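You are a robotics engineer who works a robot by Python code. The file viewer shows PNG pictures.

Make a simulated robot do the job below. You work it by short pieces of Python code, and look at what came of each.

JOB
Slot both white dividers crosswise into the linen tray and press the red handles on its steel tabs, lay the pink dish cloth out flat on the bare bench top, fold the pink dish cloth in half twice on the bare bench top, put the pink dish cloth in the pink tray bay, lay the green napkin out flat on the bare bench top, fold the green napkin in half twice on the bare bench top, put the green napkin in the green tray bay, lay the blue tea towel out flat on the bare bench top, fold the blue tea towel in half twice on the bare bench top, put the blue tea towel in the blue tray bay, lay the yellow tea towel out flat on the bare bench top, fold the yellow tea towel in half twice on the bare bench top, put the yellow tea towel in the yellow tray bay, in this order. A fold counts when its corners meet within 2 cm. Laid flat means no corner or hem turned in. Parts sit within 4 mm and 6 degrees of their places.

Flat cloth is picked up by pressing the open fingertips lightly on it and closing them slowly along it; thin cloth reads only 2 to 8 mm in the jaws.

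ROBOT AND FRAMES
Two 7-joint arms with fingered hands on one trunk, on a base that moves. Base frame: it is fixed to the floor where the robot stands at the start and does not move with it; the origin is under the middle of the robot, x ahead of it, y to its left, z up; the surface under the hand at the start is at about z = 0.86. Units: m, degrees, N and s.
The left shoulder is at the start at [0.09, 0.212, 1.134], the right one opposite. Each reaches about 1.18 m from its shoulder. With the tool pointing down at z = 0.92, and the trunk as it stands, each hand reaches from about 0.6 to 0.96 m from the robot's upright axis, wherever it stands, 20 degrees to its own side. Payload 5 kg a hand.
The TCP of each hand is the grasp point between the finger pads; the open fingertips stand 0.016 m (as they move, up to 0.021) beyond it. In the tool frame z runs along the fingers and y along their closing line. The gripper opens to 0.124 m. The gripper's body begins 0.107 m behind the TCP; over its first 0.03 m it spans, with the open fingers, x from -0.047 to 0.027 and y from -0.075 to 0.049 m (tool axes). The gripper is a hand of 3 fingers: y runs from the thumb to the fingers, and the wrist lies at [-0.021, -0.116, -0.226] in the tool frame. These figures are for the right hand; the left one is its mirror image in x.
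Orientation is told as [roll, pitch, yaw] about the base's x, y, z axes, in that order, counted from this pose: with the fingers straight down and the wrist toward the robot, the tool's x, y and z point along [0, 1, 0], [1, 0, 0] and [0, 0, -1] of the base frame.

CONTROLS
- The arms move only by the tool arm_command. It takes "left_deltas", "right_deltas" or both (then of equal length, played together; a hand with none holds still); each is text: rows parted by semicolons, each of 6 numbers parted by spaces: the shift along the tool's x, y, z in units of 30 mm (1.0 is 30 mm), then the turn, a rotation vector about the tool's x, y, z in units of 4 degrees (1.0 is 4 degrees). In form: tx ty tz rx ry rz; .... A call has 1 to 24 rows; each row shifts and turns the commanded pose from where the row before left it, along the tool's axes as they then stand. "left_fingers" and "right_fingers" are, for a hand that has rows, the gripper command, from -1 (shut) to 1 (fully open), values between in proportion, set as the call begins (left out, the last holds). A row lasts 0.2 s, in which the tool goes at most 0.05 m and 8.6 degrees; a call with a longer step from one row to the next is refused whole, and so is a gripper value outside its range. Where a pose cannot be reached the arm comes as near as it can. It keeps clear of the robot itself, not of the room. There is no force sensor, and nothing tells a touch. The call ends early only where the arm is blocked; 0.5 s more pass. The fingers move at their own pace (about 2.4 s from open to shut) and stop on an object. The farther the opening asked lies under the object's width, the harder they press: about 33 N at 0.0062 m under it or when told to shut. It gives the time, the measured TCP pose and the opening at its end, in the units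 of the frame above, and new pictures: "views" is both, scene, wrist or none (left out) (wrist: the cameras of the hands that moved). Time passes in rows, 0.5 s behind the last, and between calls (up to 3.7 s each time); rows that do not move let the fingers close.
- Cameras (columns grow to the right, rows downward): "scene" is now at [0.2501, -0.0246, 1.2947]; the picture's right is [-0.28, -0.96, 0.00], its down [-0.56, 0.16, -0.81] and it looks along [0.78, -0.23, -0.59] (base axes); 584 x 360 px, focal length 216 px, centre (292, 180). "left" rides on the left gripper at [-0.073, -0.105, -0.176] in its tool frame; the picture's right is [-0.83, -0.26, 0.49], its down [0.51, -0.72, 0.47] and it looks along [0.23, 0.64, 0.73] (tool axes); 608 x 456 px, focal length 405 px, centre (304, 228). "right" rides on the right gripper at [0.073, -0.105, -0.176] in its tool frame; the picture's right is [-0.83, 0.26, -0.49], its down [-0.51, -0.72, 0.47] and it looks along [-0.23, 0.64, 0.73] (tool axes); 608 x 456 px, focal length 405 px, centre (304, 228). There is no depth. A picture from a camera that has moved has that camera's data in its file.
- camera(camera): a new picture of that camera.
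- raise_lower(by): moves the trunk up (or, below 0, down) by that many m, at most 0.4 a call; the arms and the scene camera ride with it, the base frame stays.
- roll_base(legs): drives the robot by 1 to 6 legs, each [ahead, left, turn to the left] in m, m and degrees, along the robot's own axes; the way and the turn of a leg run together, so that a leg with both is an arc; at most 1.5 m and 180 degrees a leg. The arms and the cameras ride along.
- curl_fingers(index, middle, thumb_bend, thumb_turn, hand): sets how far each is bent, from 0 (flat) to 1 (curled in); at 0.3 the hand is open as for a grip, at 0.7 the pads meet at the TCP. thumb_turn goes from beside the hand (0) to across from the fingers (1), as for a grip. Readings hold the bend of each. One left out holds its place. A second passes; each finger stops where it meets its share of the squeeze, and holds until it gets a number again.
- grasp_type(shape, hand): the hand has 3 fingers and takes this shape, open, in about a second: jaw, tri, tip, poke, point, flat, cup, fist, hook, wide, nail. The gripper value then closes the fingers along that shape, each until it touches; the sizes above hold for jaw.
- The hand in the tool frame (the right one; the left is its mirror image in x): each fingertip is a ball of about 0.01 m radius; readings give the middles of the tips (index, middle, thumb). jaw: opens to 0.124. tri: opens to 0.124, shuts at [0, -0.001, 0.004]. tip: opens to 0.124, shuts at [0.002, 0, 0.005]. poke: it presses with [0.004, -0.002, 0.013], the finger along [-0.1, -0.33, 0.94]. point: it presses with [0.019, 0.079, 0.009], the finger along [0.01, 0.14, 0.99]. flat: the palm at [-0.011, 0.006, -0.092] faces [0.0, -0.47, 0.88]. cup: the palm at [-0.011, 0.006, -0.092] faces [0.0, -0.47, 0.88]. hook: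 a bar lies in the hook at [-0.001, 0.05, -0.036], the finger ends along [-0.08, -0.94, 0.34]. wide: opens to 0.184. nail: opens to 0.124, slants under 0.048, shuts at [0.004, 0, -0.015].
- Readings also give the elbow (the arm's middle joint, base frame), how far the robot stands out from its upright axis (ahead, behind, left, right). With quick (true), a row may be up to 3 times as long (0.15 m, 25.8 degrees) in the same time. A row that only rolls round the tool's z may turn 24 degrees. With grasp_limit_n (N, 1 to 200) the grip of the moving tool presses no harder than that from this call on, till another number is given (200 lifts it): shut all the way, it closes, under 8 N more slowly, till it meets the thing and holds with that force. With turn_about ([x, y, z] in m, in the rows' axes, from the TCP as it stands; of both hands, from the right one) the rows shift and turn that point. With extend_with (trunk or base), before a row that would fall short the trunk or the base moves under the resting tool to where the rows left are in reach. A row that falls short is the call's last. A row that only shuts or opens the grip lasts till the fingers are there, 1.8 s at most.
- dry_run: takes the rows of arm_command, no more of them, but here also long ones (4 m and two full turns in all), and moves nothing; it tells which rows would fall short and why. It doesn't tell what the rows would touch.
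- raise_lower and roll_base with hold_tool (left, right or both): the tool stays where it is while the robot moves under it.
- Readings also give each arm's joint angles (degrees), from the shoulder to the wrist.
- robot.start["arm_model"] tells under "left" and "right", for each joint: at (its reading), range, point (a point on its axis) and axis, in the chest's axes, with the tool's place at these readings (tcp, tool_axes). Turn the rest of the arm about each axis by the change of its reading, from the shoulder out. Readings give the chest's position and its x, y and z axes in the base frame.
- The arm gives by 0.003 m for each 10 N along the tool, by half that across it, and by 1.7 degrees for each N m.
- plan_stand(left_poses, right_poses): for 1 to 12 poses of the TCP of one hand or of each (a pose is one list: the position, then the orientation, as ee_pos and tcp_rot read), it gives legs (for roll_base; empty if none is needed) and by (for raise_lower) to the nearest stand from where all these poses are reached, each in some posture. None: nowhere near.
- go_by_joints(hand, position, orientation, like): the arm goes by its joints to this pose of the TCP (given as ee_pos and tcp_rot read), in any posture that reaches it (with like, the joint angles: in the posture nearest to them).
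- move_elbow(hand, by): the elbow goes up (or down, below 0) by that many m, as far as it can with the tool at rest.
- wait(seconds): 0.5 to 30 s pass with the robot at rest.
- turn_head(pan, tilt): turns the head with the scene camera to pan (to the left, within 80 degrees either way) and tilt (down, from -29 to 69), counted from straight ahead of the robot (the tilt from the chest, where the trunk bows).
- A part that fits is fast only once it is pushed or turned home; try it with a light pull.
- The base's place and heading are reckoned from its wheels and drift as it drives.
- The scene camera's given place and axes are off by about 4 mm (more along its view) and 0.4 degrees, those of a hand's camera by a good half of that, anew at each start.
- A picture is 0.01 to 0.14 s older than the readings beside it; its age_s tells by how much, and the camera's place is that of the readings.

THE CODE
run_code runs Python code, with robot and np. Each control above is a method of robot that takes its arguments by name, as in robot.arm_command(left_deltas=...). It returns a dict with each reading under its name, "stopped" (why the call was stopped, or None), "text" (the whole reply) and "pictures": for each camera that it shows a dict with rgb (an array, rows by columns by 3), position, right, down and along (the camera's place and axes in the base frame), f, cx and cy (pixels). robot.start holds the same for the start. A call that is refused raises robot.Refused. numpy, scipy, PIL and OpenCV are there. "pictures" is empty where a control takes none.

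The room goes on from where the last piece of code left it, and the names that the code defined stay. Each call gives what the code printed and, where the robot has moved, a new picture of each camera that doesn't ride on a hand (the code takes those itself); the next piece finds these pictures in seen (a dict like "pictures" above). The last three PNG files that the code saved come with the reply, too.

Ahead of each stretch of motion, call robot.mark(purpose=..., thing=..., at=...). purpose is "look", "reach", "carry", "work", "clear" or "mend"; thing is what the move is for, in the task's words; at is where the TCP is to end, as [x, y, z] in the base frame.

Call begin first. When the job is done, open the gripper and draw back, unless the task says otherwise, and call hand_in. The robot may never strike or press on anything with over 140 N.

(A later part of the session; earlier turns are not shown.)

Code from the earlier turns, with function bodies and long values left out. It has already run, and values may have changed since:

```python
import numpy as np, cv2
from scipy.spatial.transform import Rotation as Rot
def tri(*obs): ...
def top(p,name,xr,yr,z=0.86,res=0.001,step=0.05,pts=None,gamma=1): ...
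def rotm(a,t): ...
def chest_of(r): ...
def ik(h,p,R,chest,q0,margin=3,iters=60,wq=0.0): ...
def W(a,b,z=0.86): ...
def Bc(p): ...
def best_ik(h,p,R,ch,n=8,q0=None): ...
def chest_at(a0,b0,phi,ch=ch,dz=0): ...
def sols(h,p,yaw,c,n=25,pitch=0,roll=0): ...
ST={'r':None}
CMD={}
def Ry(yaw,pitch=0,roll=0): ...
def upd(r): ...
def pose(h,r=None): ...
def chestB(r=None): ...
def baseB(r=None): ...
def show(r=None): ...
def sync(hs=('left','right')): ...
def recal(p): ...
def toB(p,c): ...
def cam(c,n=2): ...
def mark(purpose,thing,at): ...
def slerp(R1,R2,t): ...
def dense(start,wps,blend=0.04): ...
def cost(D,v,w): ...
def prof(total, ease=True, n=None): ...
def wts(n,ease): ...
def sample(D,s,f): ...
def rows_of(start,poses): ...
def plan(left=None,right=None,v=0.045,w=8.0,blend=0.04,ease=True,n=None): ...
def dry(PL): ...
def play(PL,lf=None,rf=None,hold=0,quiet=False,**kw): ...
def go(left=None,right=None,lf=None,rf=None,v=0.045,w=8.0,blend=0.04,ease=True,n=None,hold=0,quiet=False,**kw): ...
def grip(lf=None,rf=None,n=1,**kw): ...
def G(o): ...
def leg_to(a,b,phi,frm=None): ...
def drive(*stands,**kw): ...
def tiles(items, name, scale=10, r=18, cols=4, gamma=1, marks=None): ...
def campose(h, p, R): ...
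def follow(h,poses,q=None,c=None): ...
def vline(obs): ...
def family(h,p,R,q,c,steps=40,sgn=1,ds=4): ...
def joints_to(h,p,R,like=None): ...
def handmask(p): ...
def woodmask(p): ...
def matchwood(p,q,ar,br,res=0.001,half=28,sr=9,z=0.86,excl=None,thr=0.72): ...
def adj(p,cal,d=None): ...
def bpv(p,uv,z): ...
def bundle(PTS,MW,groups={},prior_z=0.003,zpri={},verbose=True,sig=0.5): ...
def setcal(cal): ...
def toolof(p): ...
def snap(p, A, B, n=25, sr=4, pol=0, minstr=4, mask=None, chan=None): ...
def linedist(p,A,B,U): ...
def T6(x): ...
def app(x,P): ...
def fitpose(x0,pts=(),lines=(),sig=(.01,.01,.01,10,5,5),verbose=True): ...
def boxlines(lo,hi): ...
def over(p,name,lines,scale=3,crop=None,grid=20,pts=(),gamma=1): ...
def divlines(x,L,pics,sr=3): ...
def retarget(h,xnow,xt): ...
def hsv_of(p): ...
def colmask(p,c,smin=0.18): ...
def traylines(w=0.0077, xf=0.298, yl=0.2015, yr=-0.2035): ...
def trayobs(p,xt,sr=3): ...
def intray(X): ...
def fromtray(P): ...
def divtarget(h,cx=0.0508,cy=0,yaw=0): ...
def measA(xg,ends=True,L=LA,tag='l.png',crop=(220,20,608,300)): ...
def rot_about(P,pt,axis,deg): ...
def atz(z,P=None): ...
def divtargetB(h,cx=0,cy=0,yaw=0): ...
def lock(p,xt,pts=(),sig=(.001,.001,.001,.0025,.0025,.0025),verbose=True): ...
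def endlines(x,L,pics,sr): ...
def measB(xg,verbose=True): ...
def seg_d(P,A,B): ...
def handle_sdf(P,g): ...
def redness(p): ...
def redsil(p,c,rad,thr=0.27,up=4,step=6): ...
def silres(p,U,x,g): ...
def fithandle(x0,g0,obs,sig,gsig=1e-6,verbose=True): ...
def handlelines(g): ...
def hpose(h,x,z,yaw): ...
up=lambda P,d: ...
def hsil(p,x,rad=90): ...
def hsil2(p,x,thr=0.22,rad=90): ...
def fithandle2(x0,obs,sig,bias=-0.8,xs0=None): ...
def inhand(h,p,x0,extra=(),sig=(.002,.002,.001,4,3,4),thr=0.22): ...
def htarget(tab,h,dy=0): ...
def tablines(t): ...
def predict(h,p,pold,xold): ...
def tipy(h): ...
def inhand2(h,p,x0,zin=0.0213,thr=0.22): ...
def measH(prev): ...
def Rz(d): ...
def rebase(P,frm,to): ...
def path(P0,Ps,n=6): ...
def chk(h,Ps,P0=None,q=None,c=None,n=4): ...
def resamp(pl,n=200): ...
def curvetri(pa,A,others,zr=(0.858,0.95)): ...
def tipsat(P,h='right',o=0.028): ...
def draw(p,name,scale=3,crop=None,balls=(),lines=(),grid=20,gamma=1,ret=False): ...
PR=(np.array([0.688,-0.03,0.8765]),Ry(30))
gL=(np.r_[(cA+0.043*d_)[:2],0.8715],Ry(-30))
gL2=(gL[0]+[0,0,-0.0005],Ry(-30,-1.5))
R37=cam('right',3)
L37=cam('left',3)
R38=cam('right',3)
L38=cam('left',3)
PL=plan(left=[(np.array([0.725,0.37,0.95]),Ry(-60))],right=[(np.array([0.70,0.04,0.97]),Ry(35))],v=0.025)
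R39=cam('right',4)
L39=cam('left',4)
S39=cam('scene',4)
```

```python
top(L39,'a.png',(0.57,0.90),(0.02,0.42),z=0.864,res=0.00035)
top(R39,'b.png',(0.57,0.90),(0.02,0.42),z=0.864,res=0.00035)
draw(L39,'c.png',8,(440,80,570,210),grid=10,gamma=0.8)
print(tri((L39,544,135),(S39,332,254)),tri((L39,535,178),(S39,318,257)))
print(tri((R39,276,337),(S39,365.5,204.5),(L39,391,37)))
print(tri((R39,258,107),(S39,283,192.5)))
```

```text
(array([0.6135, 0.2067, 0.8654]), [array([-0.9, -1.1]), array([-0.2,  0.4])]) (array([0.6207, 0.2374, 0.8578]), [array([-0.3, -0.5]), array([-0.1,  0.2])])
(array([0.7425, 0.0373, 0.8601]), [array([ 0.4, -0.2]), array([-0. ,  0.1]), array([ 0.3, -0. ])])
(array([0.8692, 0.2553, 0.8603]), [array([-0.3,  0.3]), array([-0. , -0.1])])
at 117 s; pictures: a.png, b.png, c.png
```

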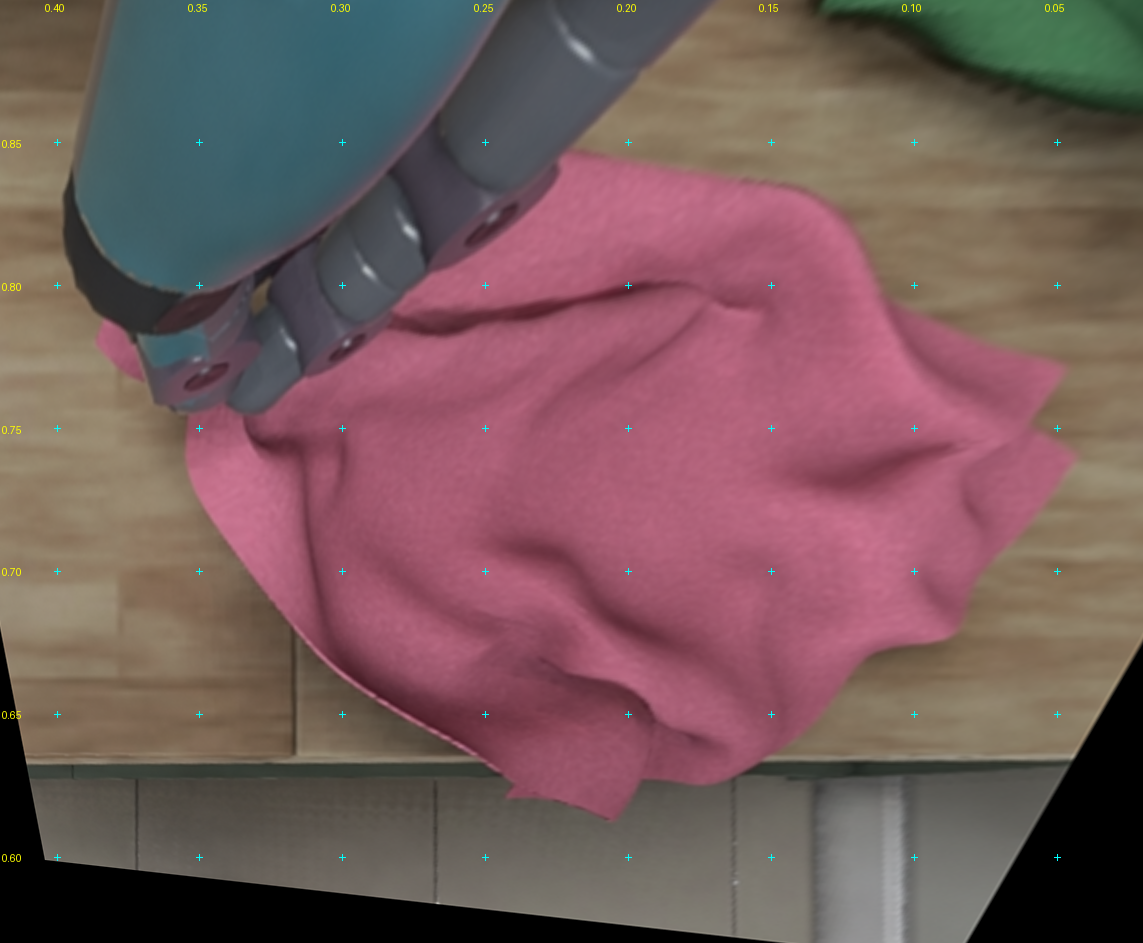

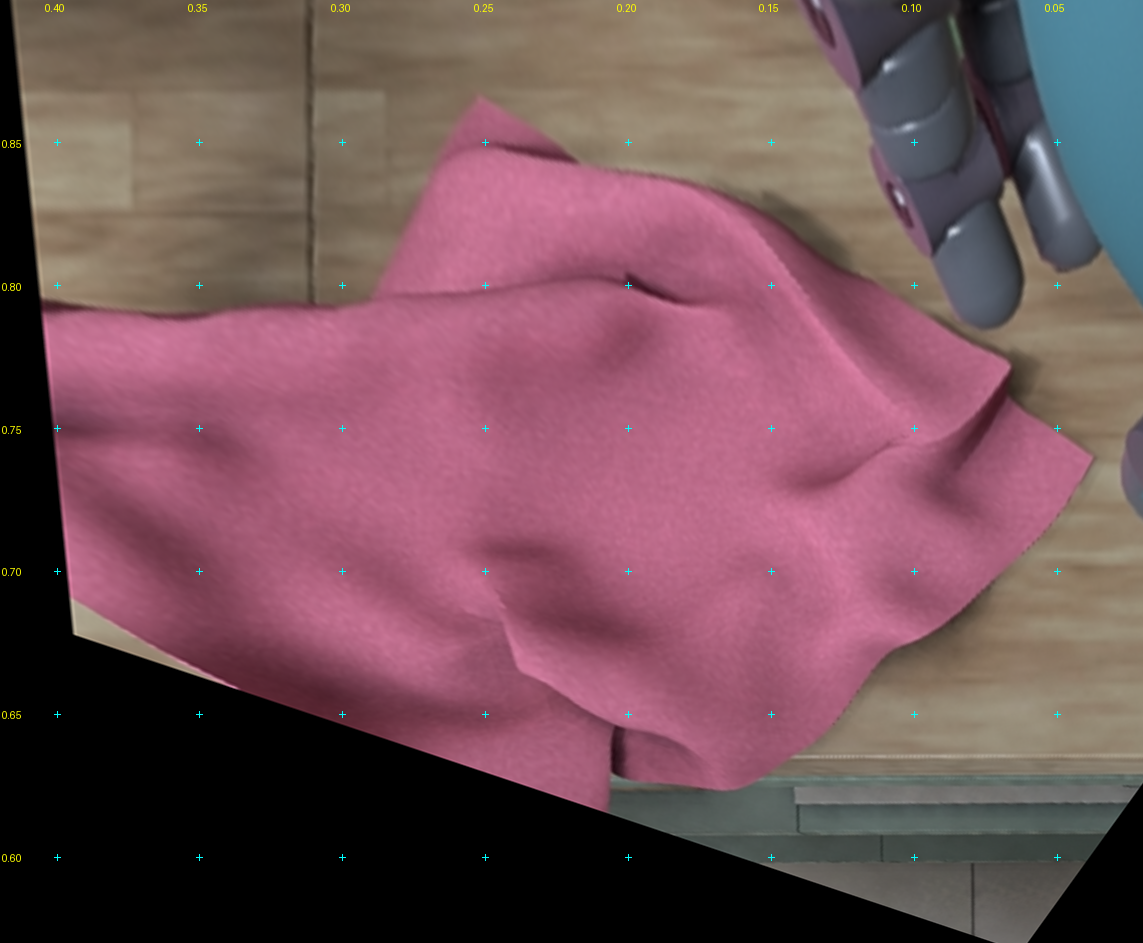

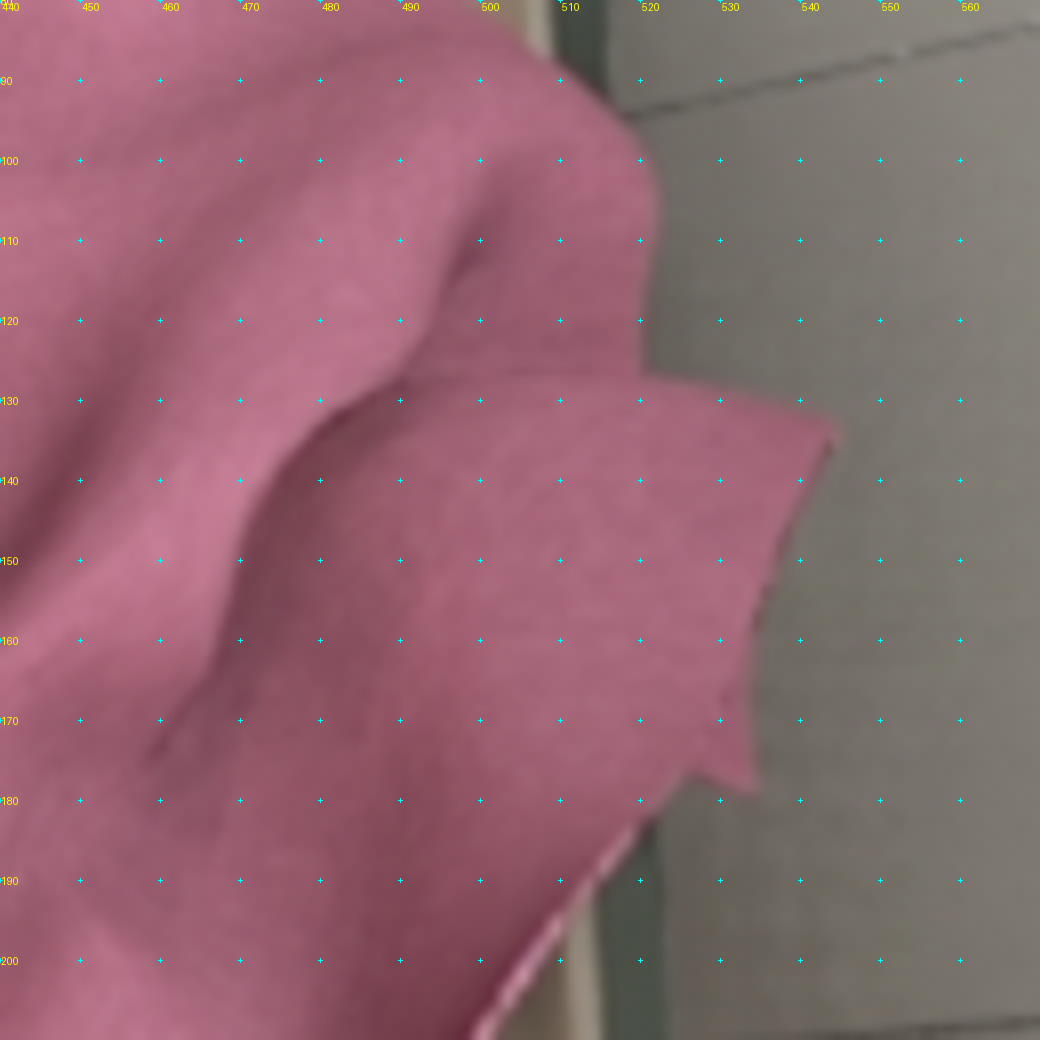

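```python
HL=(np.array([0.86,0.55,1.23]),Ry(-15,-30))
HR=(np.array([0.82,0.27,1.04]),Ry(15,0,40))
qL=chk('left',[(np.array([0.78,0.42,1.12]),Ry(-40,-15)),HL],n=3); qR=chk('right',[HR,(np.array([0.85,0.46,0.99]),Ry(15,0,45))],n=3)
for k_ in ('left','right'):
    print([ (round(j['range'][0]),round(j['range'][1])) for j in robot.start['arm_model'][k_]['joints']] if 'joints' in robot.start['arm_model'][k_] else robot.start['arm_model'][k_].keys())
```

```text
left [0.743 0.387 1.007] [  1.  -5. -53.] q [118.  44. -71. 122.  76. -67.  26.] e 0.0 elb [0.56 0.92 1.1 ]
left [0.762 0.403 1.063] [  1. -10. -47.] q [120.  46. -68. 123.  74. -68.  32.] e 0.0 elb [0.55 0.93 1.12]
left [0.78 0.42 1.12] [  0. -15. -40.] q [123.  47. -65. 122.  72. -69.  38.] e 0.0 elb [0.54 0.94 1.14]
left [0.807 0.463 1.157] [  1. -20. -32.] q [125.  50. -63. 122.  67. -69.  42.] e 0.0 elb [0.52 0.96 1.15]
left [0.833 0.507 1.193] [  1. -25. -24.] q [126.  53. -62. 121.  62. -71.  47.] e 0.0 elb [0.5  0.97 1.16]
left [0.86 0.55 1.23] [ -0. -30. -15.] q [127.  55. -61. 120.  56. -72.  51.] e 0.0 elb [0.49 0.98 1.17]
right [0.74  0.117 0.993] [13. -2. 28.] q [112.  77. -67. 120.  95. -61.  18.] e 0.0 elb [ 0.32 -0.27  1.12]
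right [0.78  0.193 1.017] [27. -2. 22.] q [112.  69. -67. 116.  97. -57.  32.] e 0.0 elb [ 0.39 -0.25  1.11]
right [0.82 0.27 1.04] [40. -0. 15.] q [112.  62. -67. 112.  96. -52.  47.] e 0.0 elb [ 0.44 -0.22  1.09]
right [0.83  0.333 1.023] [42.  0. 15.] q [112.  56. -69. 112.  90. -49.  54.] e 0.0 elb [ 0.48 -0.19  1.08]
right [0.84  0.397 1.007] [43.  0. 15.] q [112.  49. -71. 111.  83. -47.  60.] e 0.0 elb [ 0.52 -0.15  1.07]
right [0.85 0.46 0.99] [45.  0. 15.] q [111.  43. -73. 108.  77. -45.  66.] e 0.0 elb [ 0.56 -0.11  1.06]
dict_keys(['at', 'range', 'point', 'axis', 'slides', 'tcp', 'tool_axes'])
dict_keys(['at', 'range', 'point', 'axis', 'slides', 'tcp', 'tool_axes'])
at 117 s; pictures: none, as the robot has not moved
```

```python
print(robot.start['arm_model']['left']['range'])
mark('work','pink dish cloth',HL[0])
PL=plan(left=[(np.array([0.77,0.41,1.12]),Ry(-40,-15)),HL],right=[(np.array([0.73,0.08,1.02]),Ry(28,0,12)),HR],v=0.03,w=6,blend=0.06)
print(dry(PL)['text'][:50])
play(PL,rf=G(0.05),hold=2)
R40=cam('right',3); L40=cam('left',3); S40=cam('scene',3)
draw(R40,'a.png',2); draw(L40,'b.png',1.5); draw(S40,'c.png',4,(120,20,400,240),grid=10)
```

```text
[[-66.0, 170.0], [-23.0, 147.0], [-147.0, 147.0], [2.0, 144.0], [-164.0, 164.0], [-115.0, 115.0], [-172.0, 172.0]]
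every row is in reach
left fingertips at the last 
t 120.7 stopped: None base [ 0.0995  0.4009 -0.2   ] chest z 1.1443
  left [0.86   0.546  1.2314] [ -0.1 -30.2 -14.9] open 0.0001 elb [0.5  0.98 1.17] q [126  54 -61 120  56 -72  51] err [-0.  -4.   1.4]
  right [0.8215 0.2709 1.0414] [40.2 -0.1 14.9] open 0.0472 elb [ 0.44 -0.22  1.11] q [117  62 -73 112  97 -49  46] err [1.5 0.9 1.4]
at 125 s; pictures: scene, a.png, b.png, c.png
```

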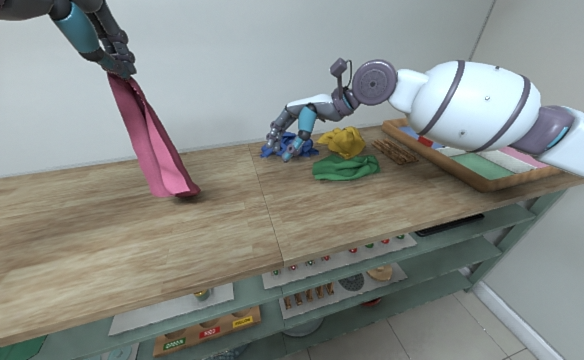

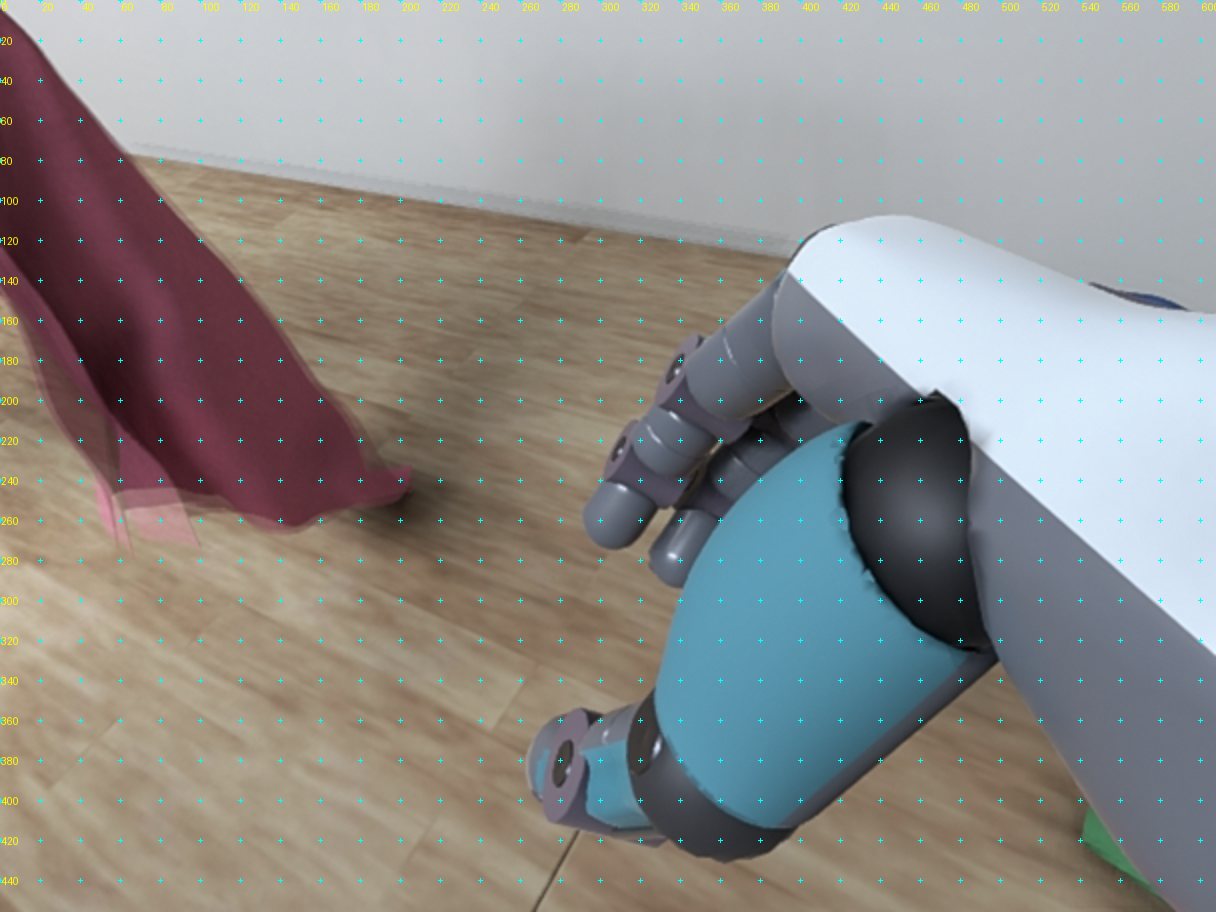

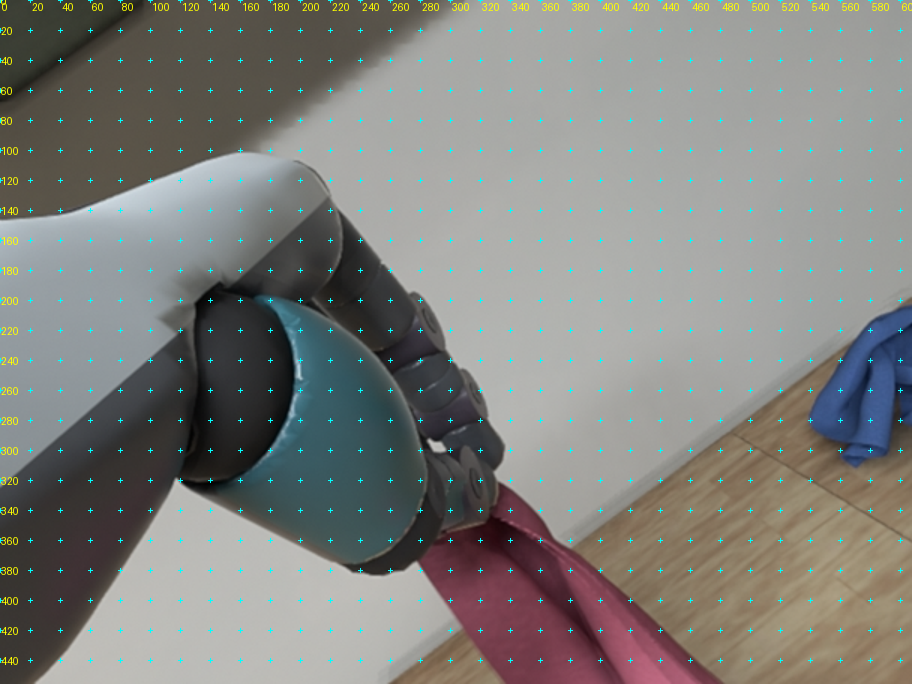

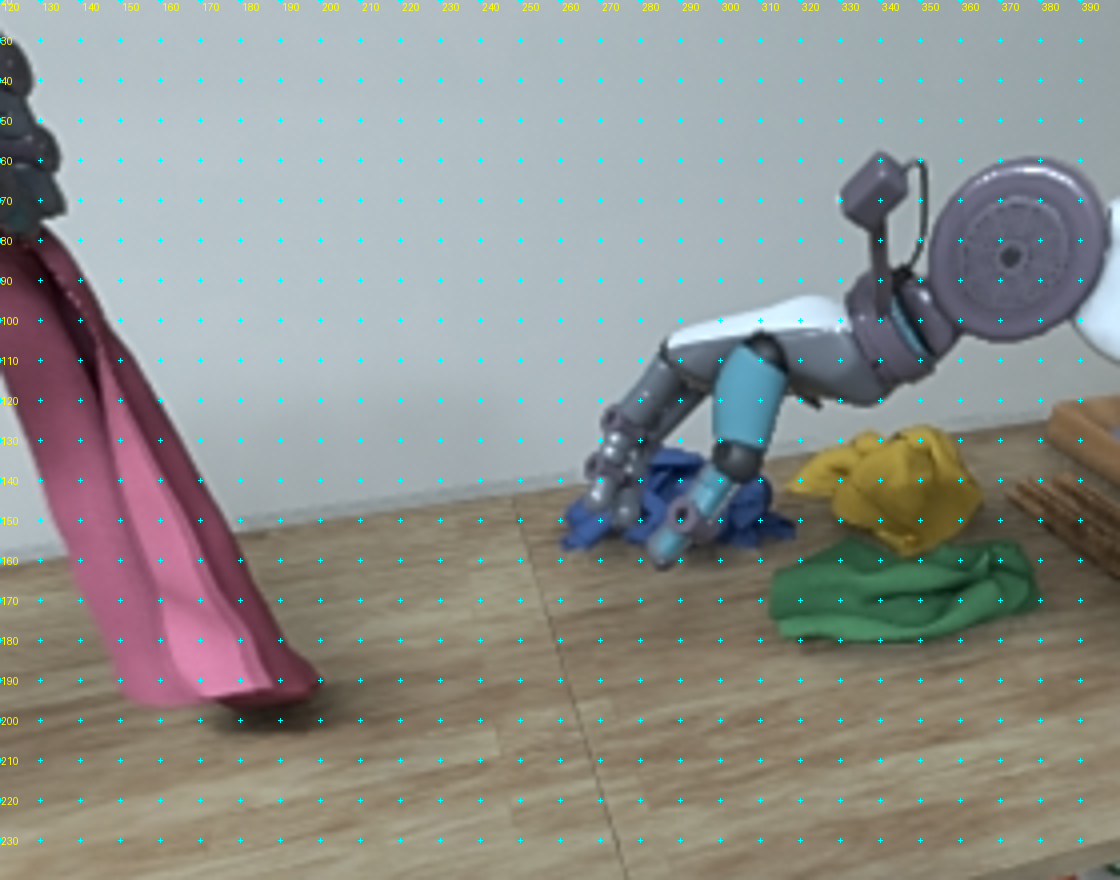

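```python
R40=cam('right',4); S40=cam('scene',6); L40=cam('left',3)
draw(R40,'a.png',4,(0,0,240,300),gamma=0.7); draw(S40,'c.png',7,(95,60,215,210),grid=10,gamma=0.8)
```

```text
at 125 s; pictures: a.png, c.png
```

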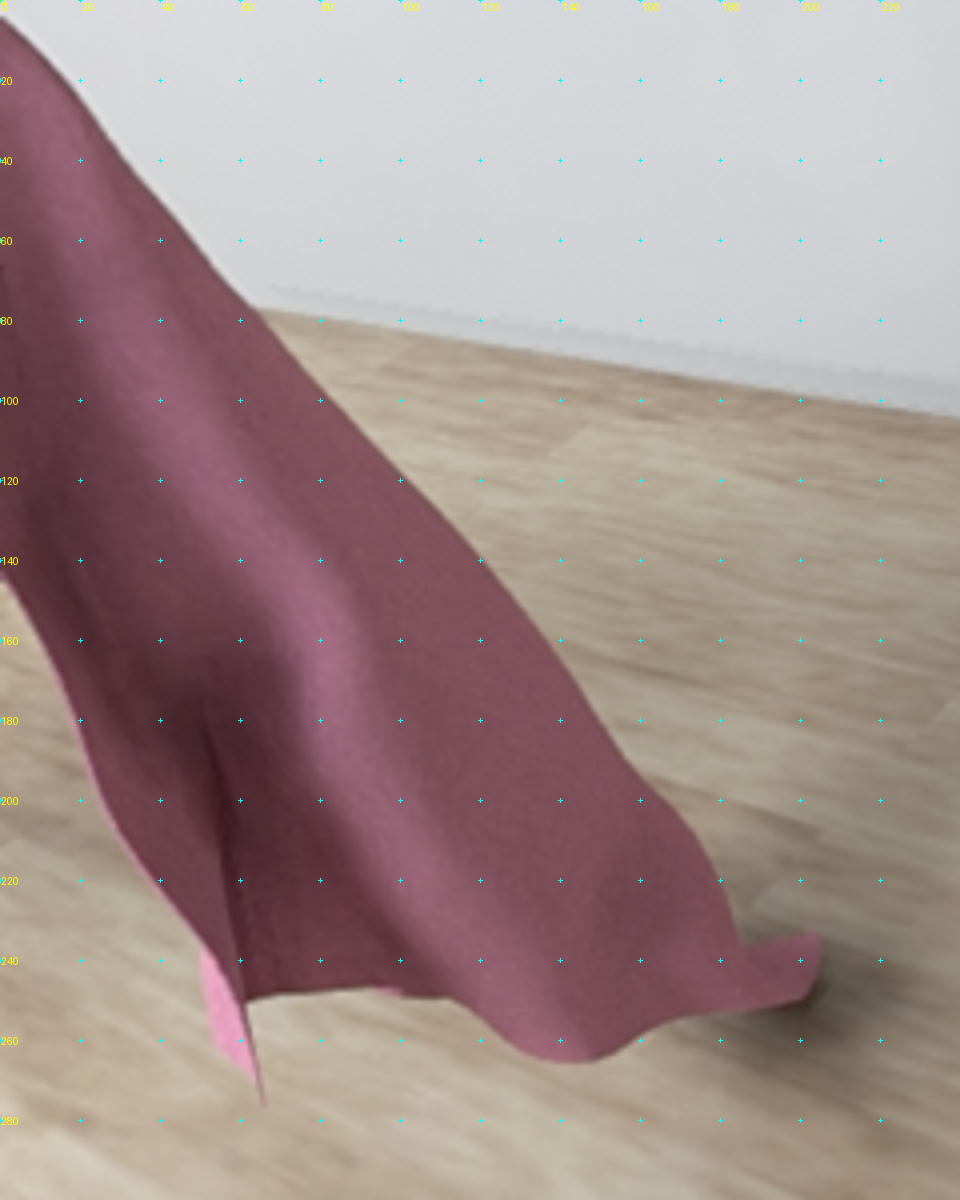

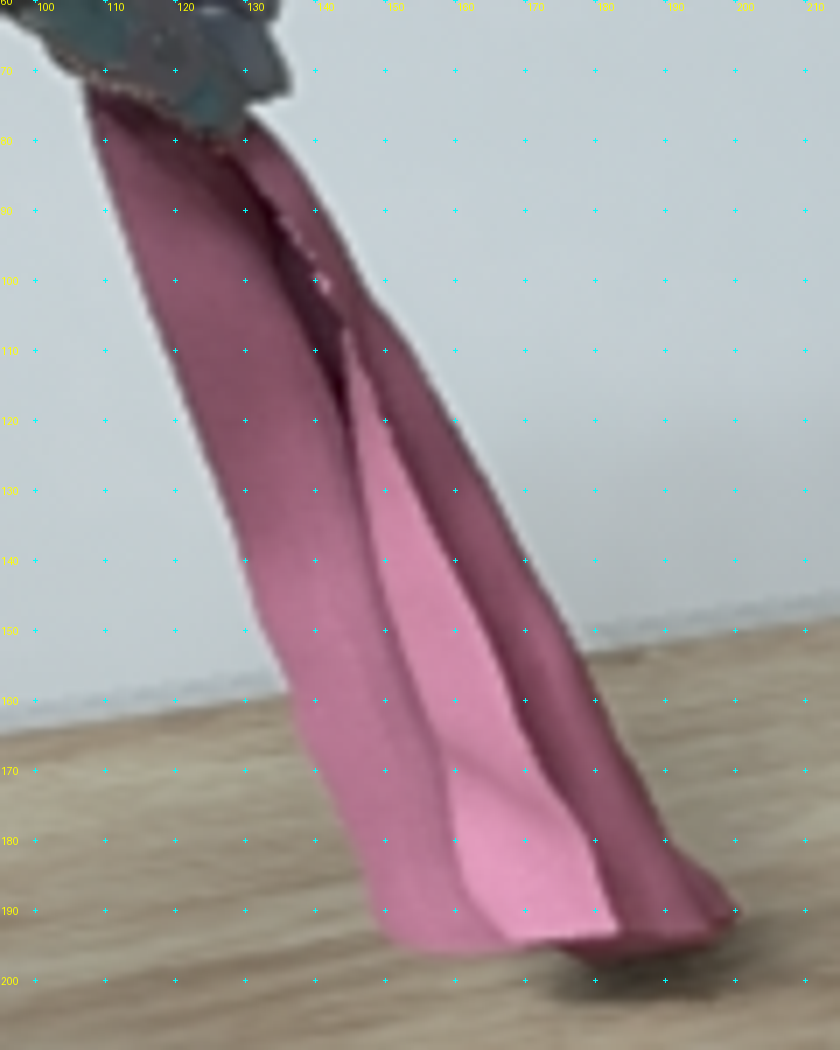

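```python
cB=tri((R40,66,277),(S40,183.5,193)); print(cB)
print('AB hem'); hh=curvetri(R40,[(66,277),(60,250),(45,228),(28,205),(20,182),(10,160)],[(S40,[(183.5,193),(179,178),(172,169),(165,150),(157,135),(150,120),(144,106)])],zr=(0.9,1.2))
print(tri((R40,54,262),(S40,168,194)))
print(tri((R40,143,265),(S40,196,193)))
print(tri((R40,205,234),(S40,200.5,190)))
print(tri((R40,61,251),(S40,158,166)),tri((R40,61,251),(S40,160,182)))
```

```text
(array([0.793 , 0.508 , 0.9798]), [array([-0.6, -1.2]), array([0.4, 0.4])])
AB hem
(66, 277) [0.793 0.508 0.978] 2.7
(60, 250) [0.804 0.51  1.001] 0.4
(45, 228) [0.807 0.512 1.024] 0.2
(28, 205) [0.81  0.518 1.045] 0.4
(20, 182) [0.817 0.519 1.062] 0.2
(10, 160) [0.821 0.52  1.079] 0.4
(array([0.8011, 0.5419, 0.977 ]), [array([-1.4, -2.8]), array([0.9, 0.9])])
(array([0.8483, 0.4965, 0.9352]), [array([0.3, 0.7]), array([-0.2, -0.2])])
(array([0.9321, 0.5034, 0.8874]), [array([1.6, 4.3]), array([-1.3, -1.3])])
(array([0.8126, 0.53  , 1.0207]), [array([-19.8, -30.5]), array([10.7,  9.8])]) (array([0.8154, 0.5477, 0.9913]), [array([ -8.2, -14.8]), array([5. , 4.9])])
at 125 s; pictures: none, as the robot has not moved
```

```python
gR=(np.array([0.797,0.522,0.999]),Ry(-5,0,62))
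preR=(gR[0]-0.065*gR[1][:,2]-0.012*gR[1][:,0]*0,gR[1]); print(preR[0])
chk('right',[preR,gR],n=1)
mark('reach','pink dish cloth',gR[0])
go(right=[preR],rf=G(0.036),v=0.035,w=6)
R41=cam('right',2); S41=cam('scene',3); R41b=cam('right',1)
draw(R41,'a.png',3,(60,100,400,420),gamma=0.7,balls=tipsat(gR,o=0.036)); draw(S41,'c.png',7,(110,90,250,210),grid=10,gamma=0.8,balls=tipsat(gR,o=0.036))
```

```text
[0.792  0.4648 1.0295]
right [0.792 0.465 1.03 ] [62.  0. -5.] q [106.  48. -72. 127.  40. -45. 119.] e 0.0 elb [ 0.52 -0.15  1.04]
right [0.797 0.522 0.999] [62.  0. -5.] q [103.  41. -73. 124.  32. -48. 122.] e 0.0 elb [ 0.55 -0.1   1.01]
t 127.0 stopped: None base [ 0.0995  0.4009 -0.2   ] chest z 1.1419
  left [0.8605 0.5465 1.2311] [  0.1 -30.2 -14.9] open 0.0001 elb [0.5  0.98 1.16] q [127  54 -61 120  56 -72  51] err [ 0.5 -3.5  1.1]
  right [0.7914 0.4633 1.0301] [62.  -0.1 -4.9] open 0.0361 elb [ 0.52 -0.15  1.02] q [104  48 -69 127  41 -46 117] err [-0.5 -1.5  0.6]
at 127 s; pictures: scene, a.png, c.png
```

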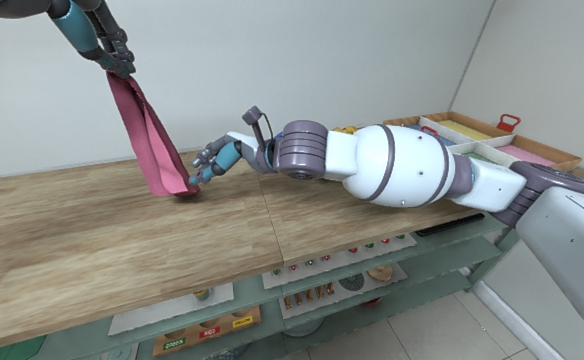

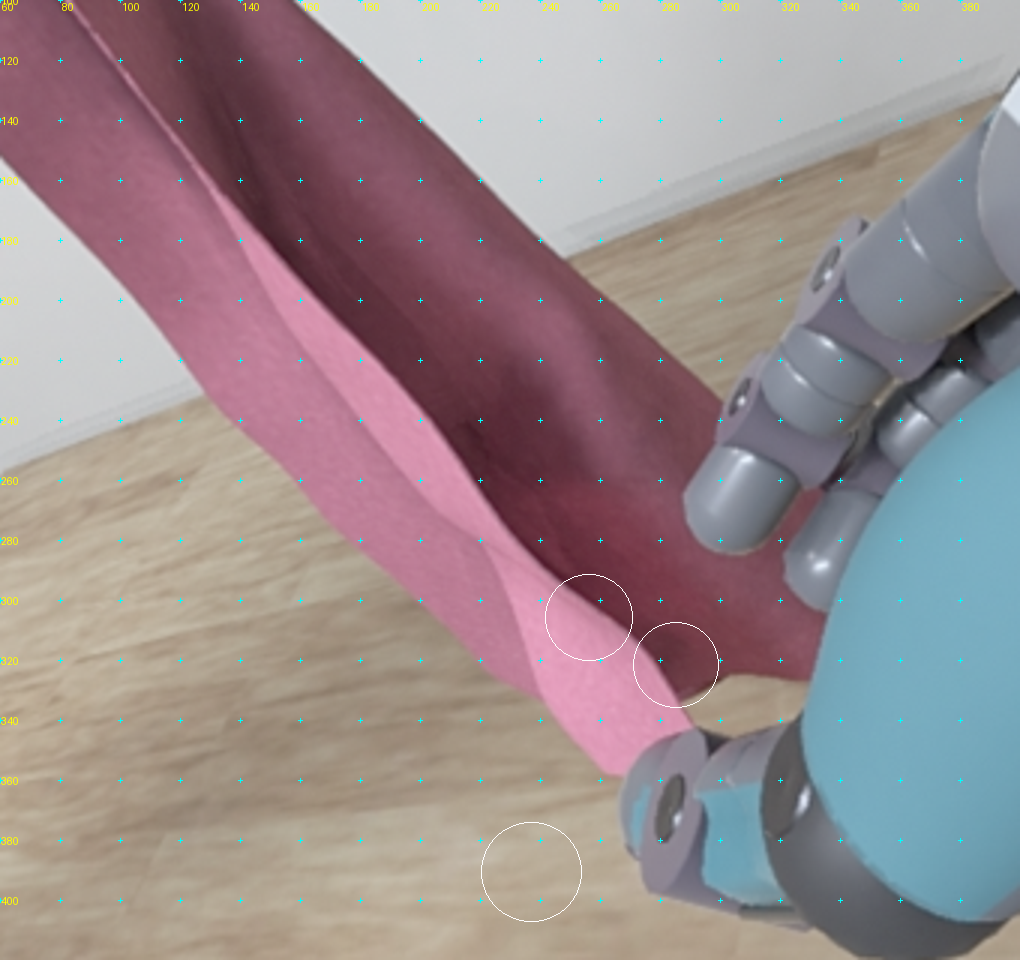

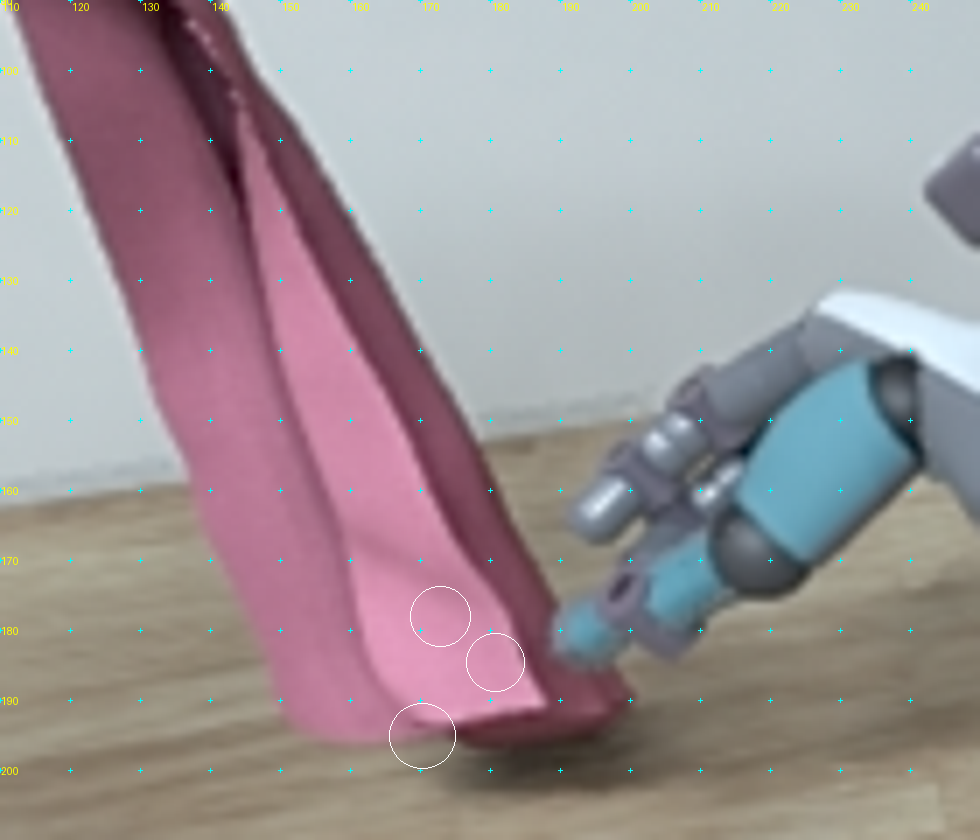

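```python
R41=cam('right',3); S41=cam('scene',4)
draw(R41,'a.png',4,(160,220,380,400),gamma=0.7); draw(S41,'c.png',10,(135,140,215,205),grid=10,gamma=0.8)
hh=curvetri(R41,[(291,342),(278,319),(262,305),(245,294),(228,276),(205,240),(170,205)],[(S41,[(188,191),(184,183),(181,174),(174,164),(169,150),(160,135),(151,119),(144,104)])],zr=(0.9,1.2))
print(tri((R41,262,357),(S41,169,193)))
```

```text
(291, 342) [0.803 0.502 0.989] 0.4
(278, 319) [0.81  0.504 1.005] 0.5
(262, 305) [0.809 0.504 1.023] 0.1
(245, 294) [0.808 0.507 1.036] 0.4
(228, 276) [0.812 0.51  1.05 ] 0.1
(205, 240) [0.82  0.512 1.074] 0.6
(170, 205) [0.824 0.517 1.101] 0.5
(array([0.8061, 0.5402, 0.9744]), [array([-3.5, -2.5]), array([1.1, 0.8])])
at 127 s; pictures: a.png, c.png
```

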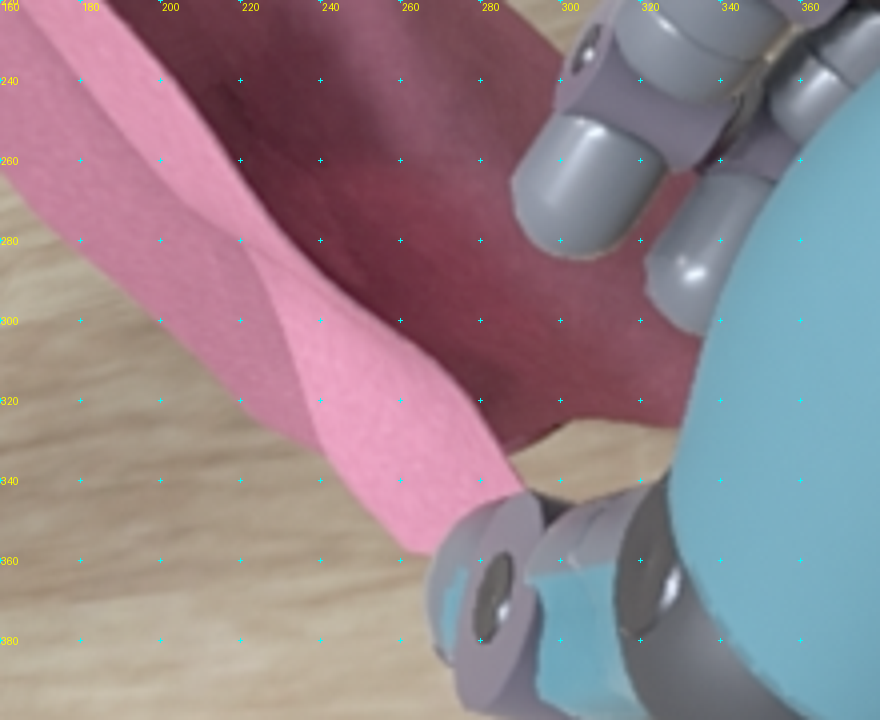

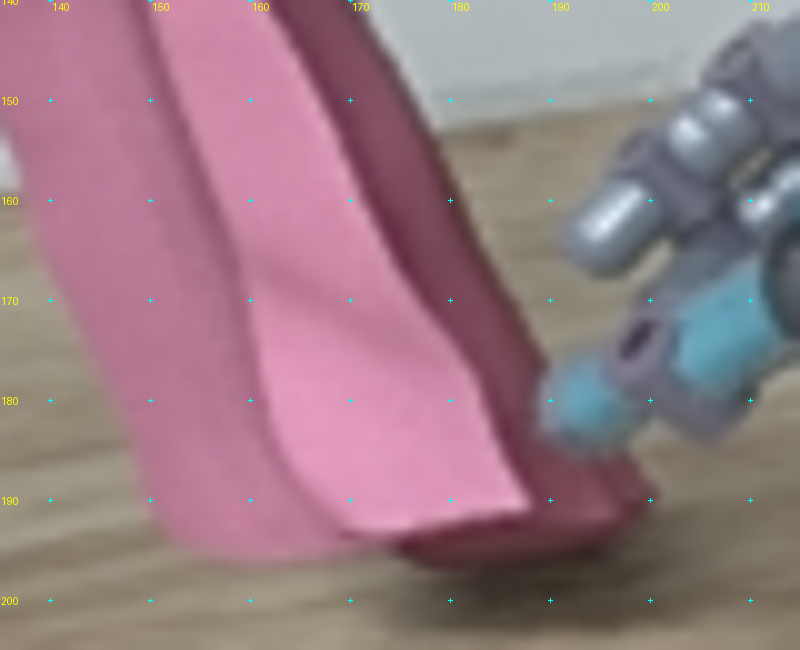

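```python
gR=(np.array([0.803,0.519,0.998]),Ry(-5,0,62))
mark('reach','pink dish cloth',gR[0])
go(right=[gR],v=0.018,quiet=True)
R42=cam('right',1)
grip(rf=-1,n=4,grasp_limit_n=15)
R43=cam('right',2); S43=cam('scene',3)
draw(R42,'a.png',4,(180,200,400,420),gamma=0.7);draw(R43,'b.png',4,(180,200,400,420),gamma=0.7); draw(S43,'c.png',10,(135,130,215,205),grid=10,gamma=0.8)
```

```text
t 131.5 stopped: None base [ 0.0995  0.4009 -0.2   ] chest z 1.1431
  left [0.8606 0.5465 1.231 ] [  0.1 -30.2 -14.9] open 0.0001 elb [0.5  0.98 1.16] q [127  54 -61 120  56 -72  51] err [ 0.6 -3.5  1. ]
  right [0.8028 0.518  0.9993] [62.  -0.1 -4.9] open 0.0001 elb [ 0.55 -0.1   1.  ] q [101  40 -70 124  34 -48 119] err [-0.2 -1.   1.3]
at 132 s; pictures: scene, a.png, b.png, c.png
```

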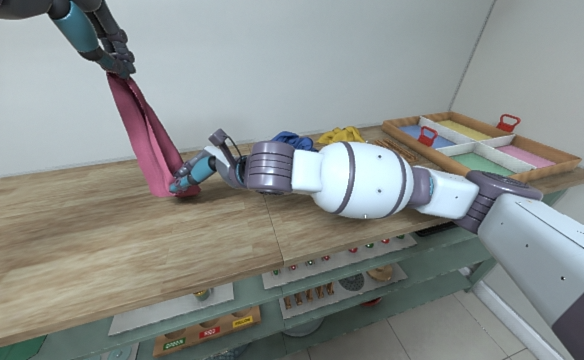

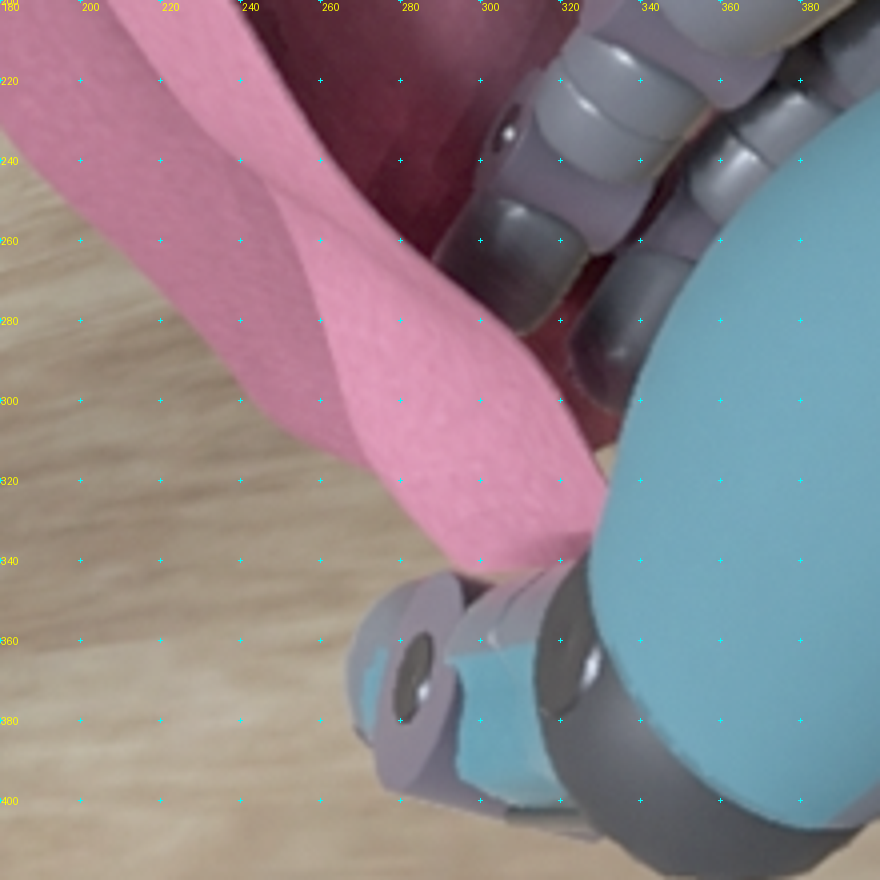

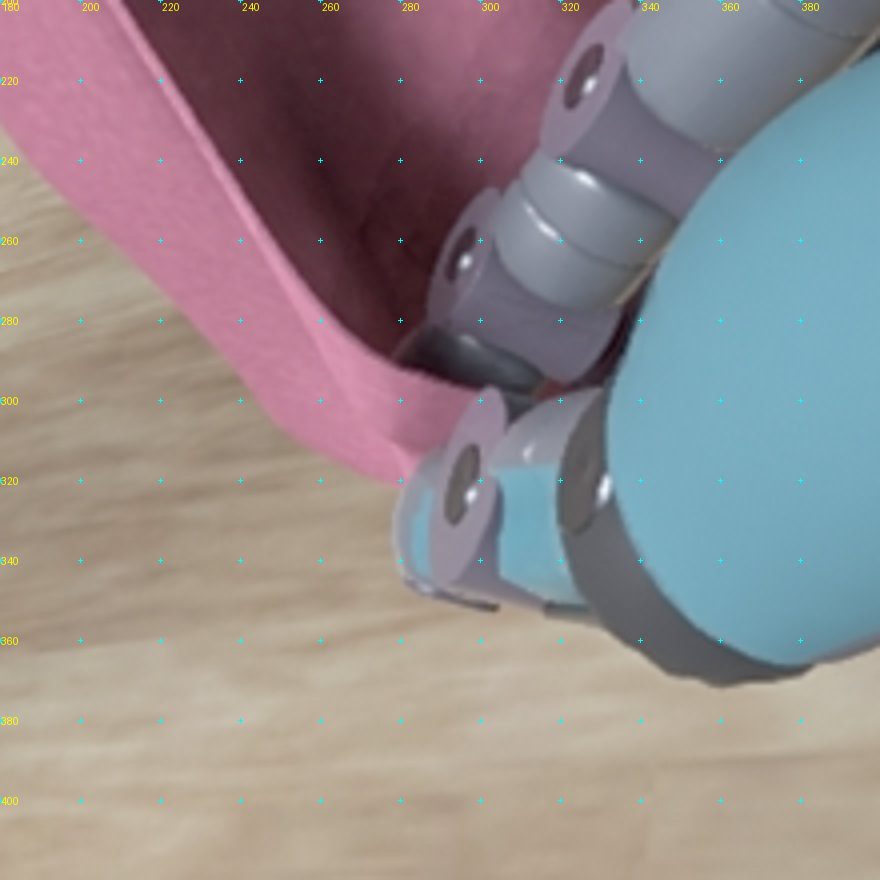

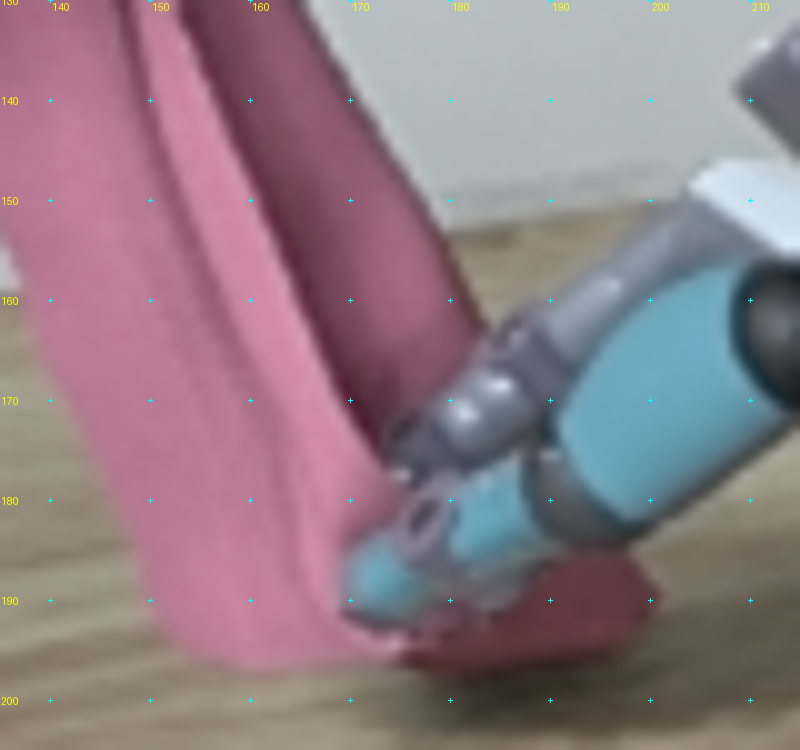

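```python
def Rint(R0_,R1_,s):
    r0=Rot.from_matrix(R0_); return (r0*Rot.from_rotvec(s*(r0.inv()*Rot.from_matrix(R1_)).as_rotvec())).as_matrix()
def both(Lw_,Rw_,lf=None,rf=None,hold=0,quiet=False,check=True,**kw):
    """play explicit per-row bench poses for both hands (None = hand rests)"""
    out=None; n_=len(Lw_ or Rw_)
    Lw_=None if Lw_ is None else list(Lw_)+[Lw_[-1]]*hold; Rw_=None if Rw_ is None else list(Rw_)+[Rw_[-1]]*hold; n_+=hold
    for i0 in range(0,n_,24):
        a_={}; new={}
        for h,Ps in (('left',Lw_),('right',Rw_)):
            if Ps is None: continue
            p0,R0_=CMD[h]; rws=[]
            for p1,R1_ in Ps[i0:i0+24]:
                d=R0_.T@(np.asarray(p1)-p0)/0.03; w_=np.degrees(Rot.from_matrix(R0_.T@R1_).as_rotvec())/4
                rws.append(' '.join('%.4f'%x for x in np.r_[d,w_])); p0,R0_=np.asarray(p1,float),R1_
            a_[h+'_deltas']='; '.join(rws); new[h]=(p0,R0_)
        if check:
            t_=robot.dry_run(**a_)['text']
            if not t_.startswith('every row is in reach'): print('DRY:',t_[:700]); return None
        if i0==0:
            if lf is not None: a_['left_fingers']=float(lf)
            if rf is not None: a_['right_fingers']=float(rf)
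        out=upd(robot.arm_command(**a_,**kw)); CMD.update(new)
        if out['stopped']: print(out['text'][:400]); sync(list(new)); break
    if not quiet: show()
    return out
def ease(n):
    s=np.linspace(0,1,n+1)[1:]; return 0.5*s+0.5*(3*s**2-2*s**3)
def spread(L1,R1,n,dmid=None):
    """move both hands to L1,R1 so that their distance changes evenly (the joining line swings round)"""
    L0_,R0_=CMD['left'],CMD['right']; m0=(L0_[0]+R0_[0])/2; m1=(L1[0]+R1[0])/2
    v0=L0_[0]-R0_[0]; v1=L1[0]-R1[0]; d0=np.linalg.norm(v0); d1=np.linalg.norm(v1)
    om=np.arccos(np.clip(v0@v1/d0/d1,-1,1)); A_=[];B_=[]
    for s in ease(n):
        u=(np.sin((1-s)*om)*v0/d0+np.sin(s*om)*v1/d1)/np.sin(om) if om>1e-3 else v0/d0
        d=d0*(1-s)+d1*s-(dmid or 0)*np.sin(np.pi*s); m=m0*(1-s)+m1*s
        A_.append((m+u*d/2,Rint(L0_[1],L1[1],s))); B_.append((m-u*d/2,Rint(R0_[1],R1[1],s)))
    return A_,B_
L1_=(np.array([0.98,0.596,1.165]),Ry(-35,-20)); R1_=(np.array([0.98,0.364,1.165]),Ry(15,-20))
A_,B_=spread(L1_,R1_,13,dmid=0.02)
mark('work','pink dish cloth',R1_[0])
both(A_,B_,hold=1)
R44=cam('right',1); L44=cam('left',1); S44=cam('scene',2)
draw(S44,'c.png',5,(100,40,320,230),grid=10,gamma=0.8); draw(R44,'a.png',1.5);draw(L44,'b.png',1.5)
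```

```text
t 135.0 stopped: None base [ 0.0995  0.4009 -0.2   ] chest z 1.1443
  left [0.9799 0.5941 1.1677] [  0.2 -20.1 -34.7] open 0.0001 elb [0.52 0.95 1.14] q [121  50 -61  93  82 -60   8] err [-0.1 -1.9  2.7]
  right [0.9818 0.3638 1.1674] [  0.2 -19.9  15.1] open 0.0001 elb [ 0.58 -0.07  1.24] q [138  37 -84  98  60 -64  53] err [ 1.8 -0.2  2.4]
at 137 s; pictures: scene, c.png, a.png, b.png
```

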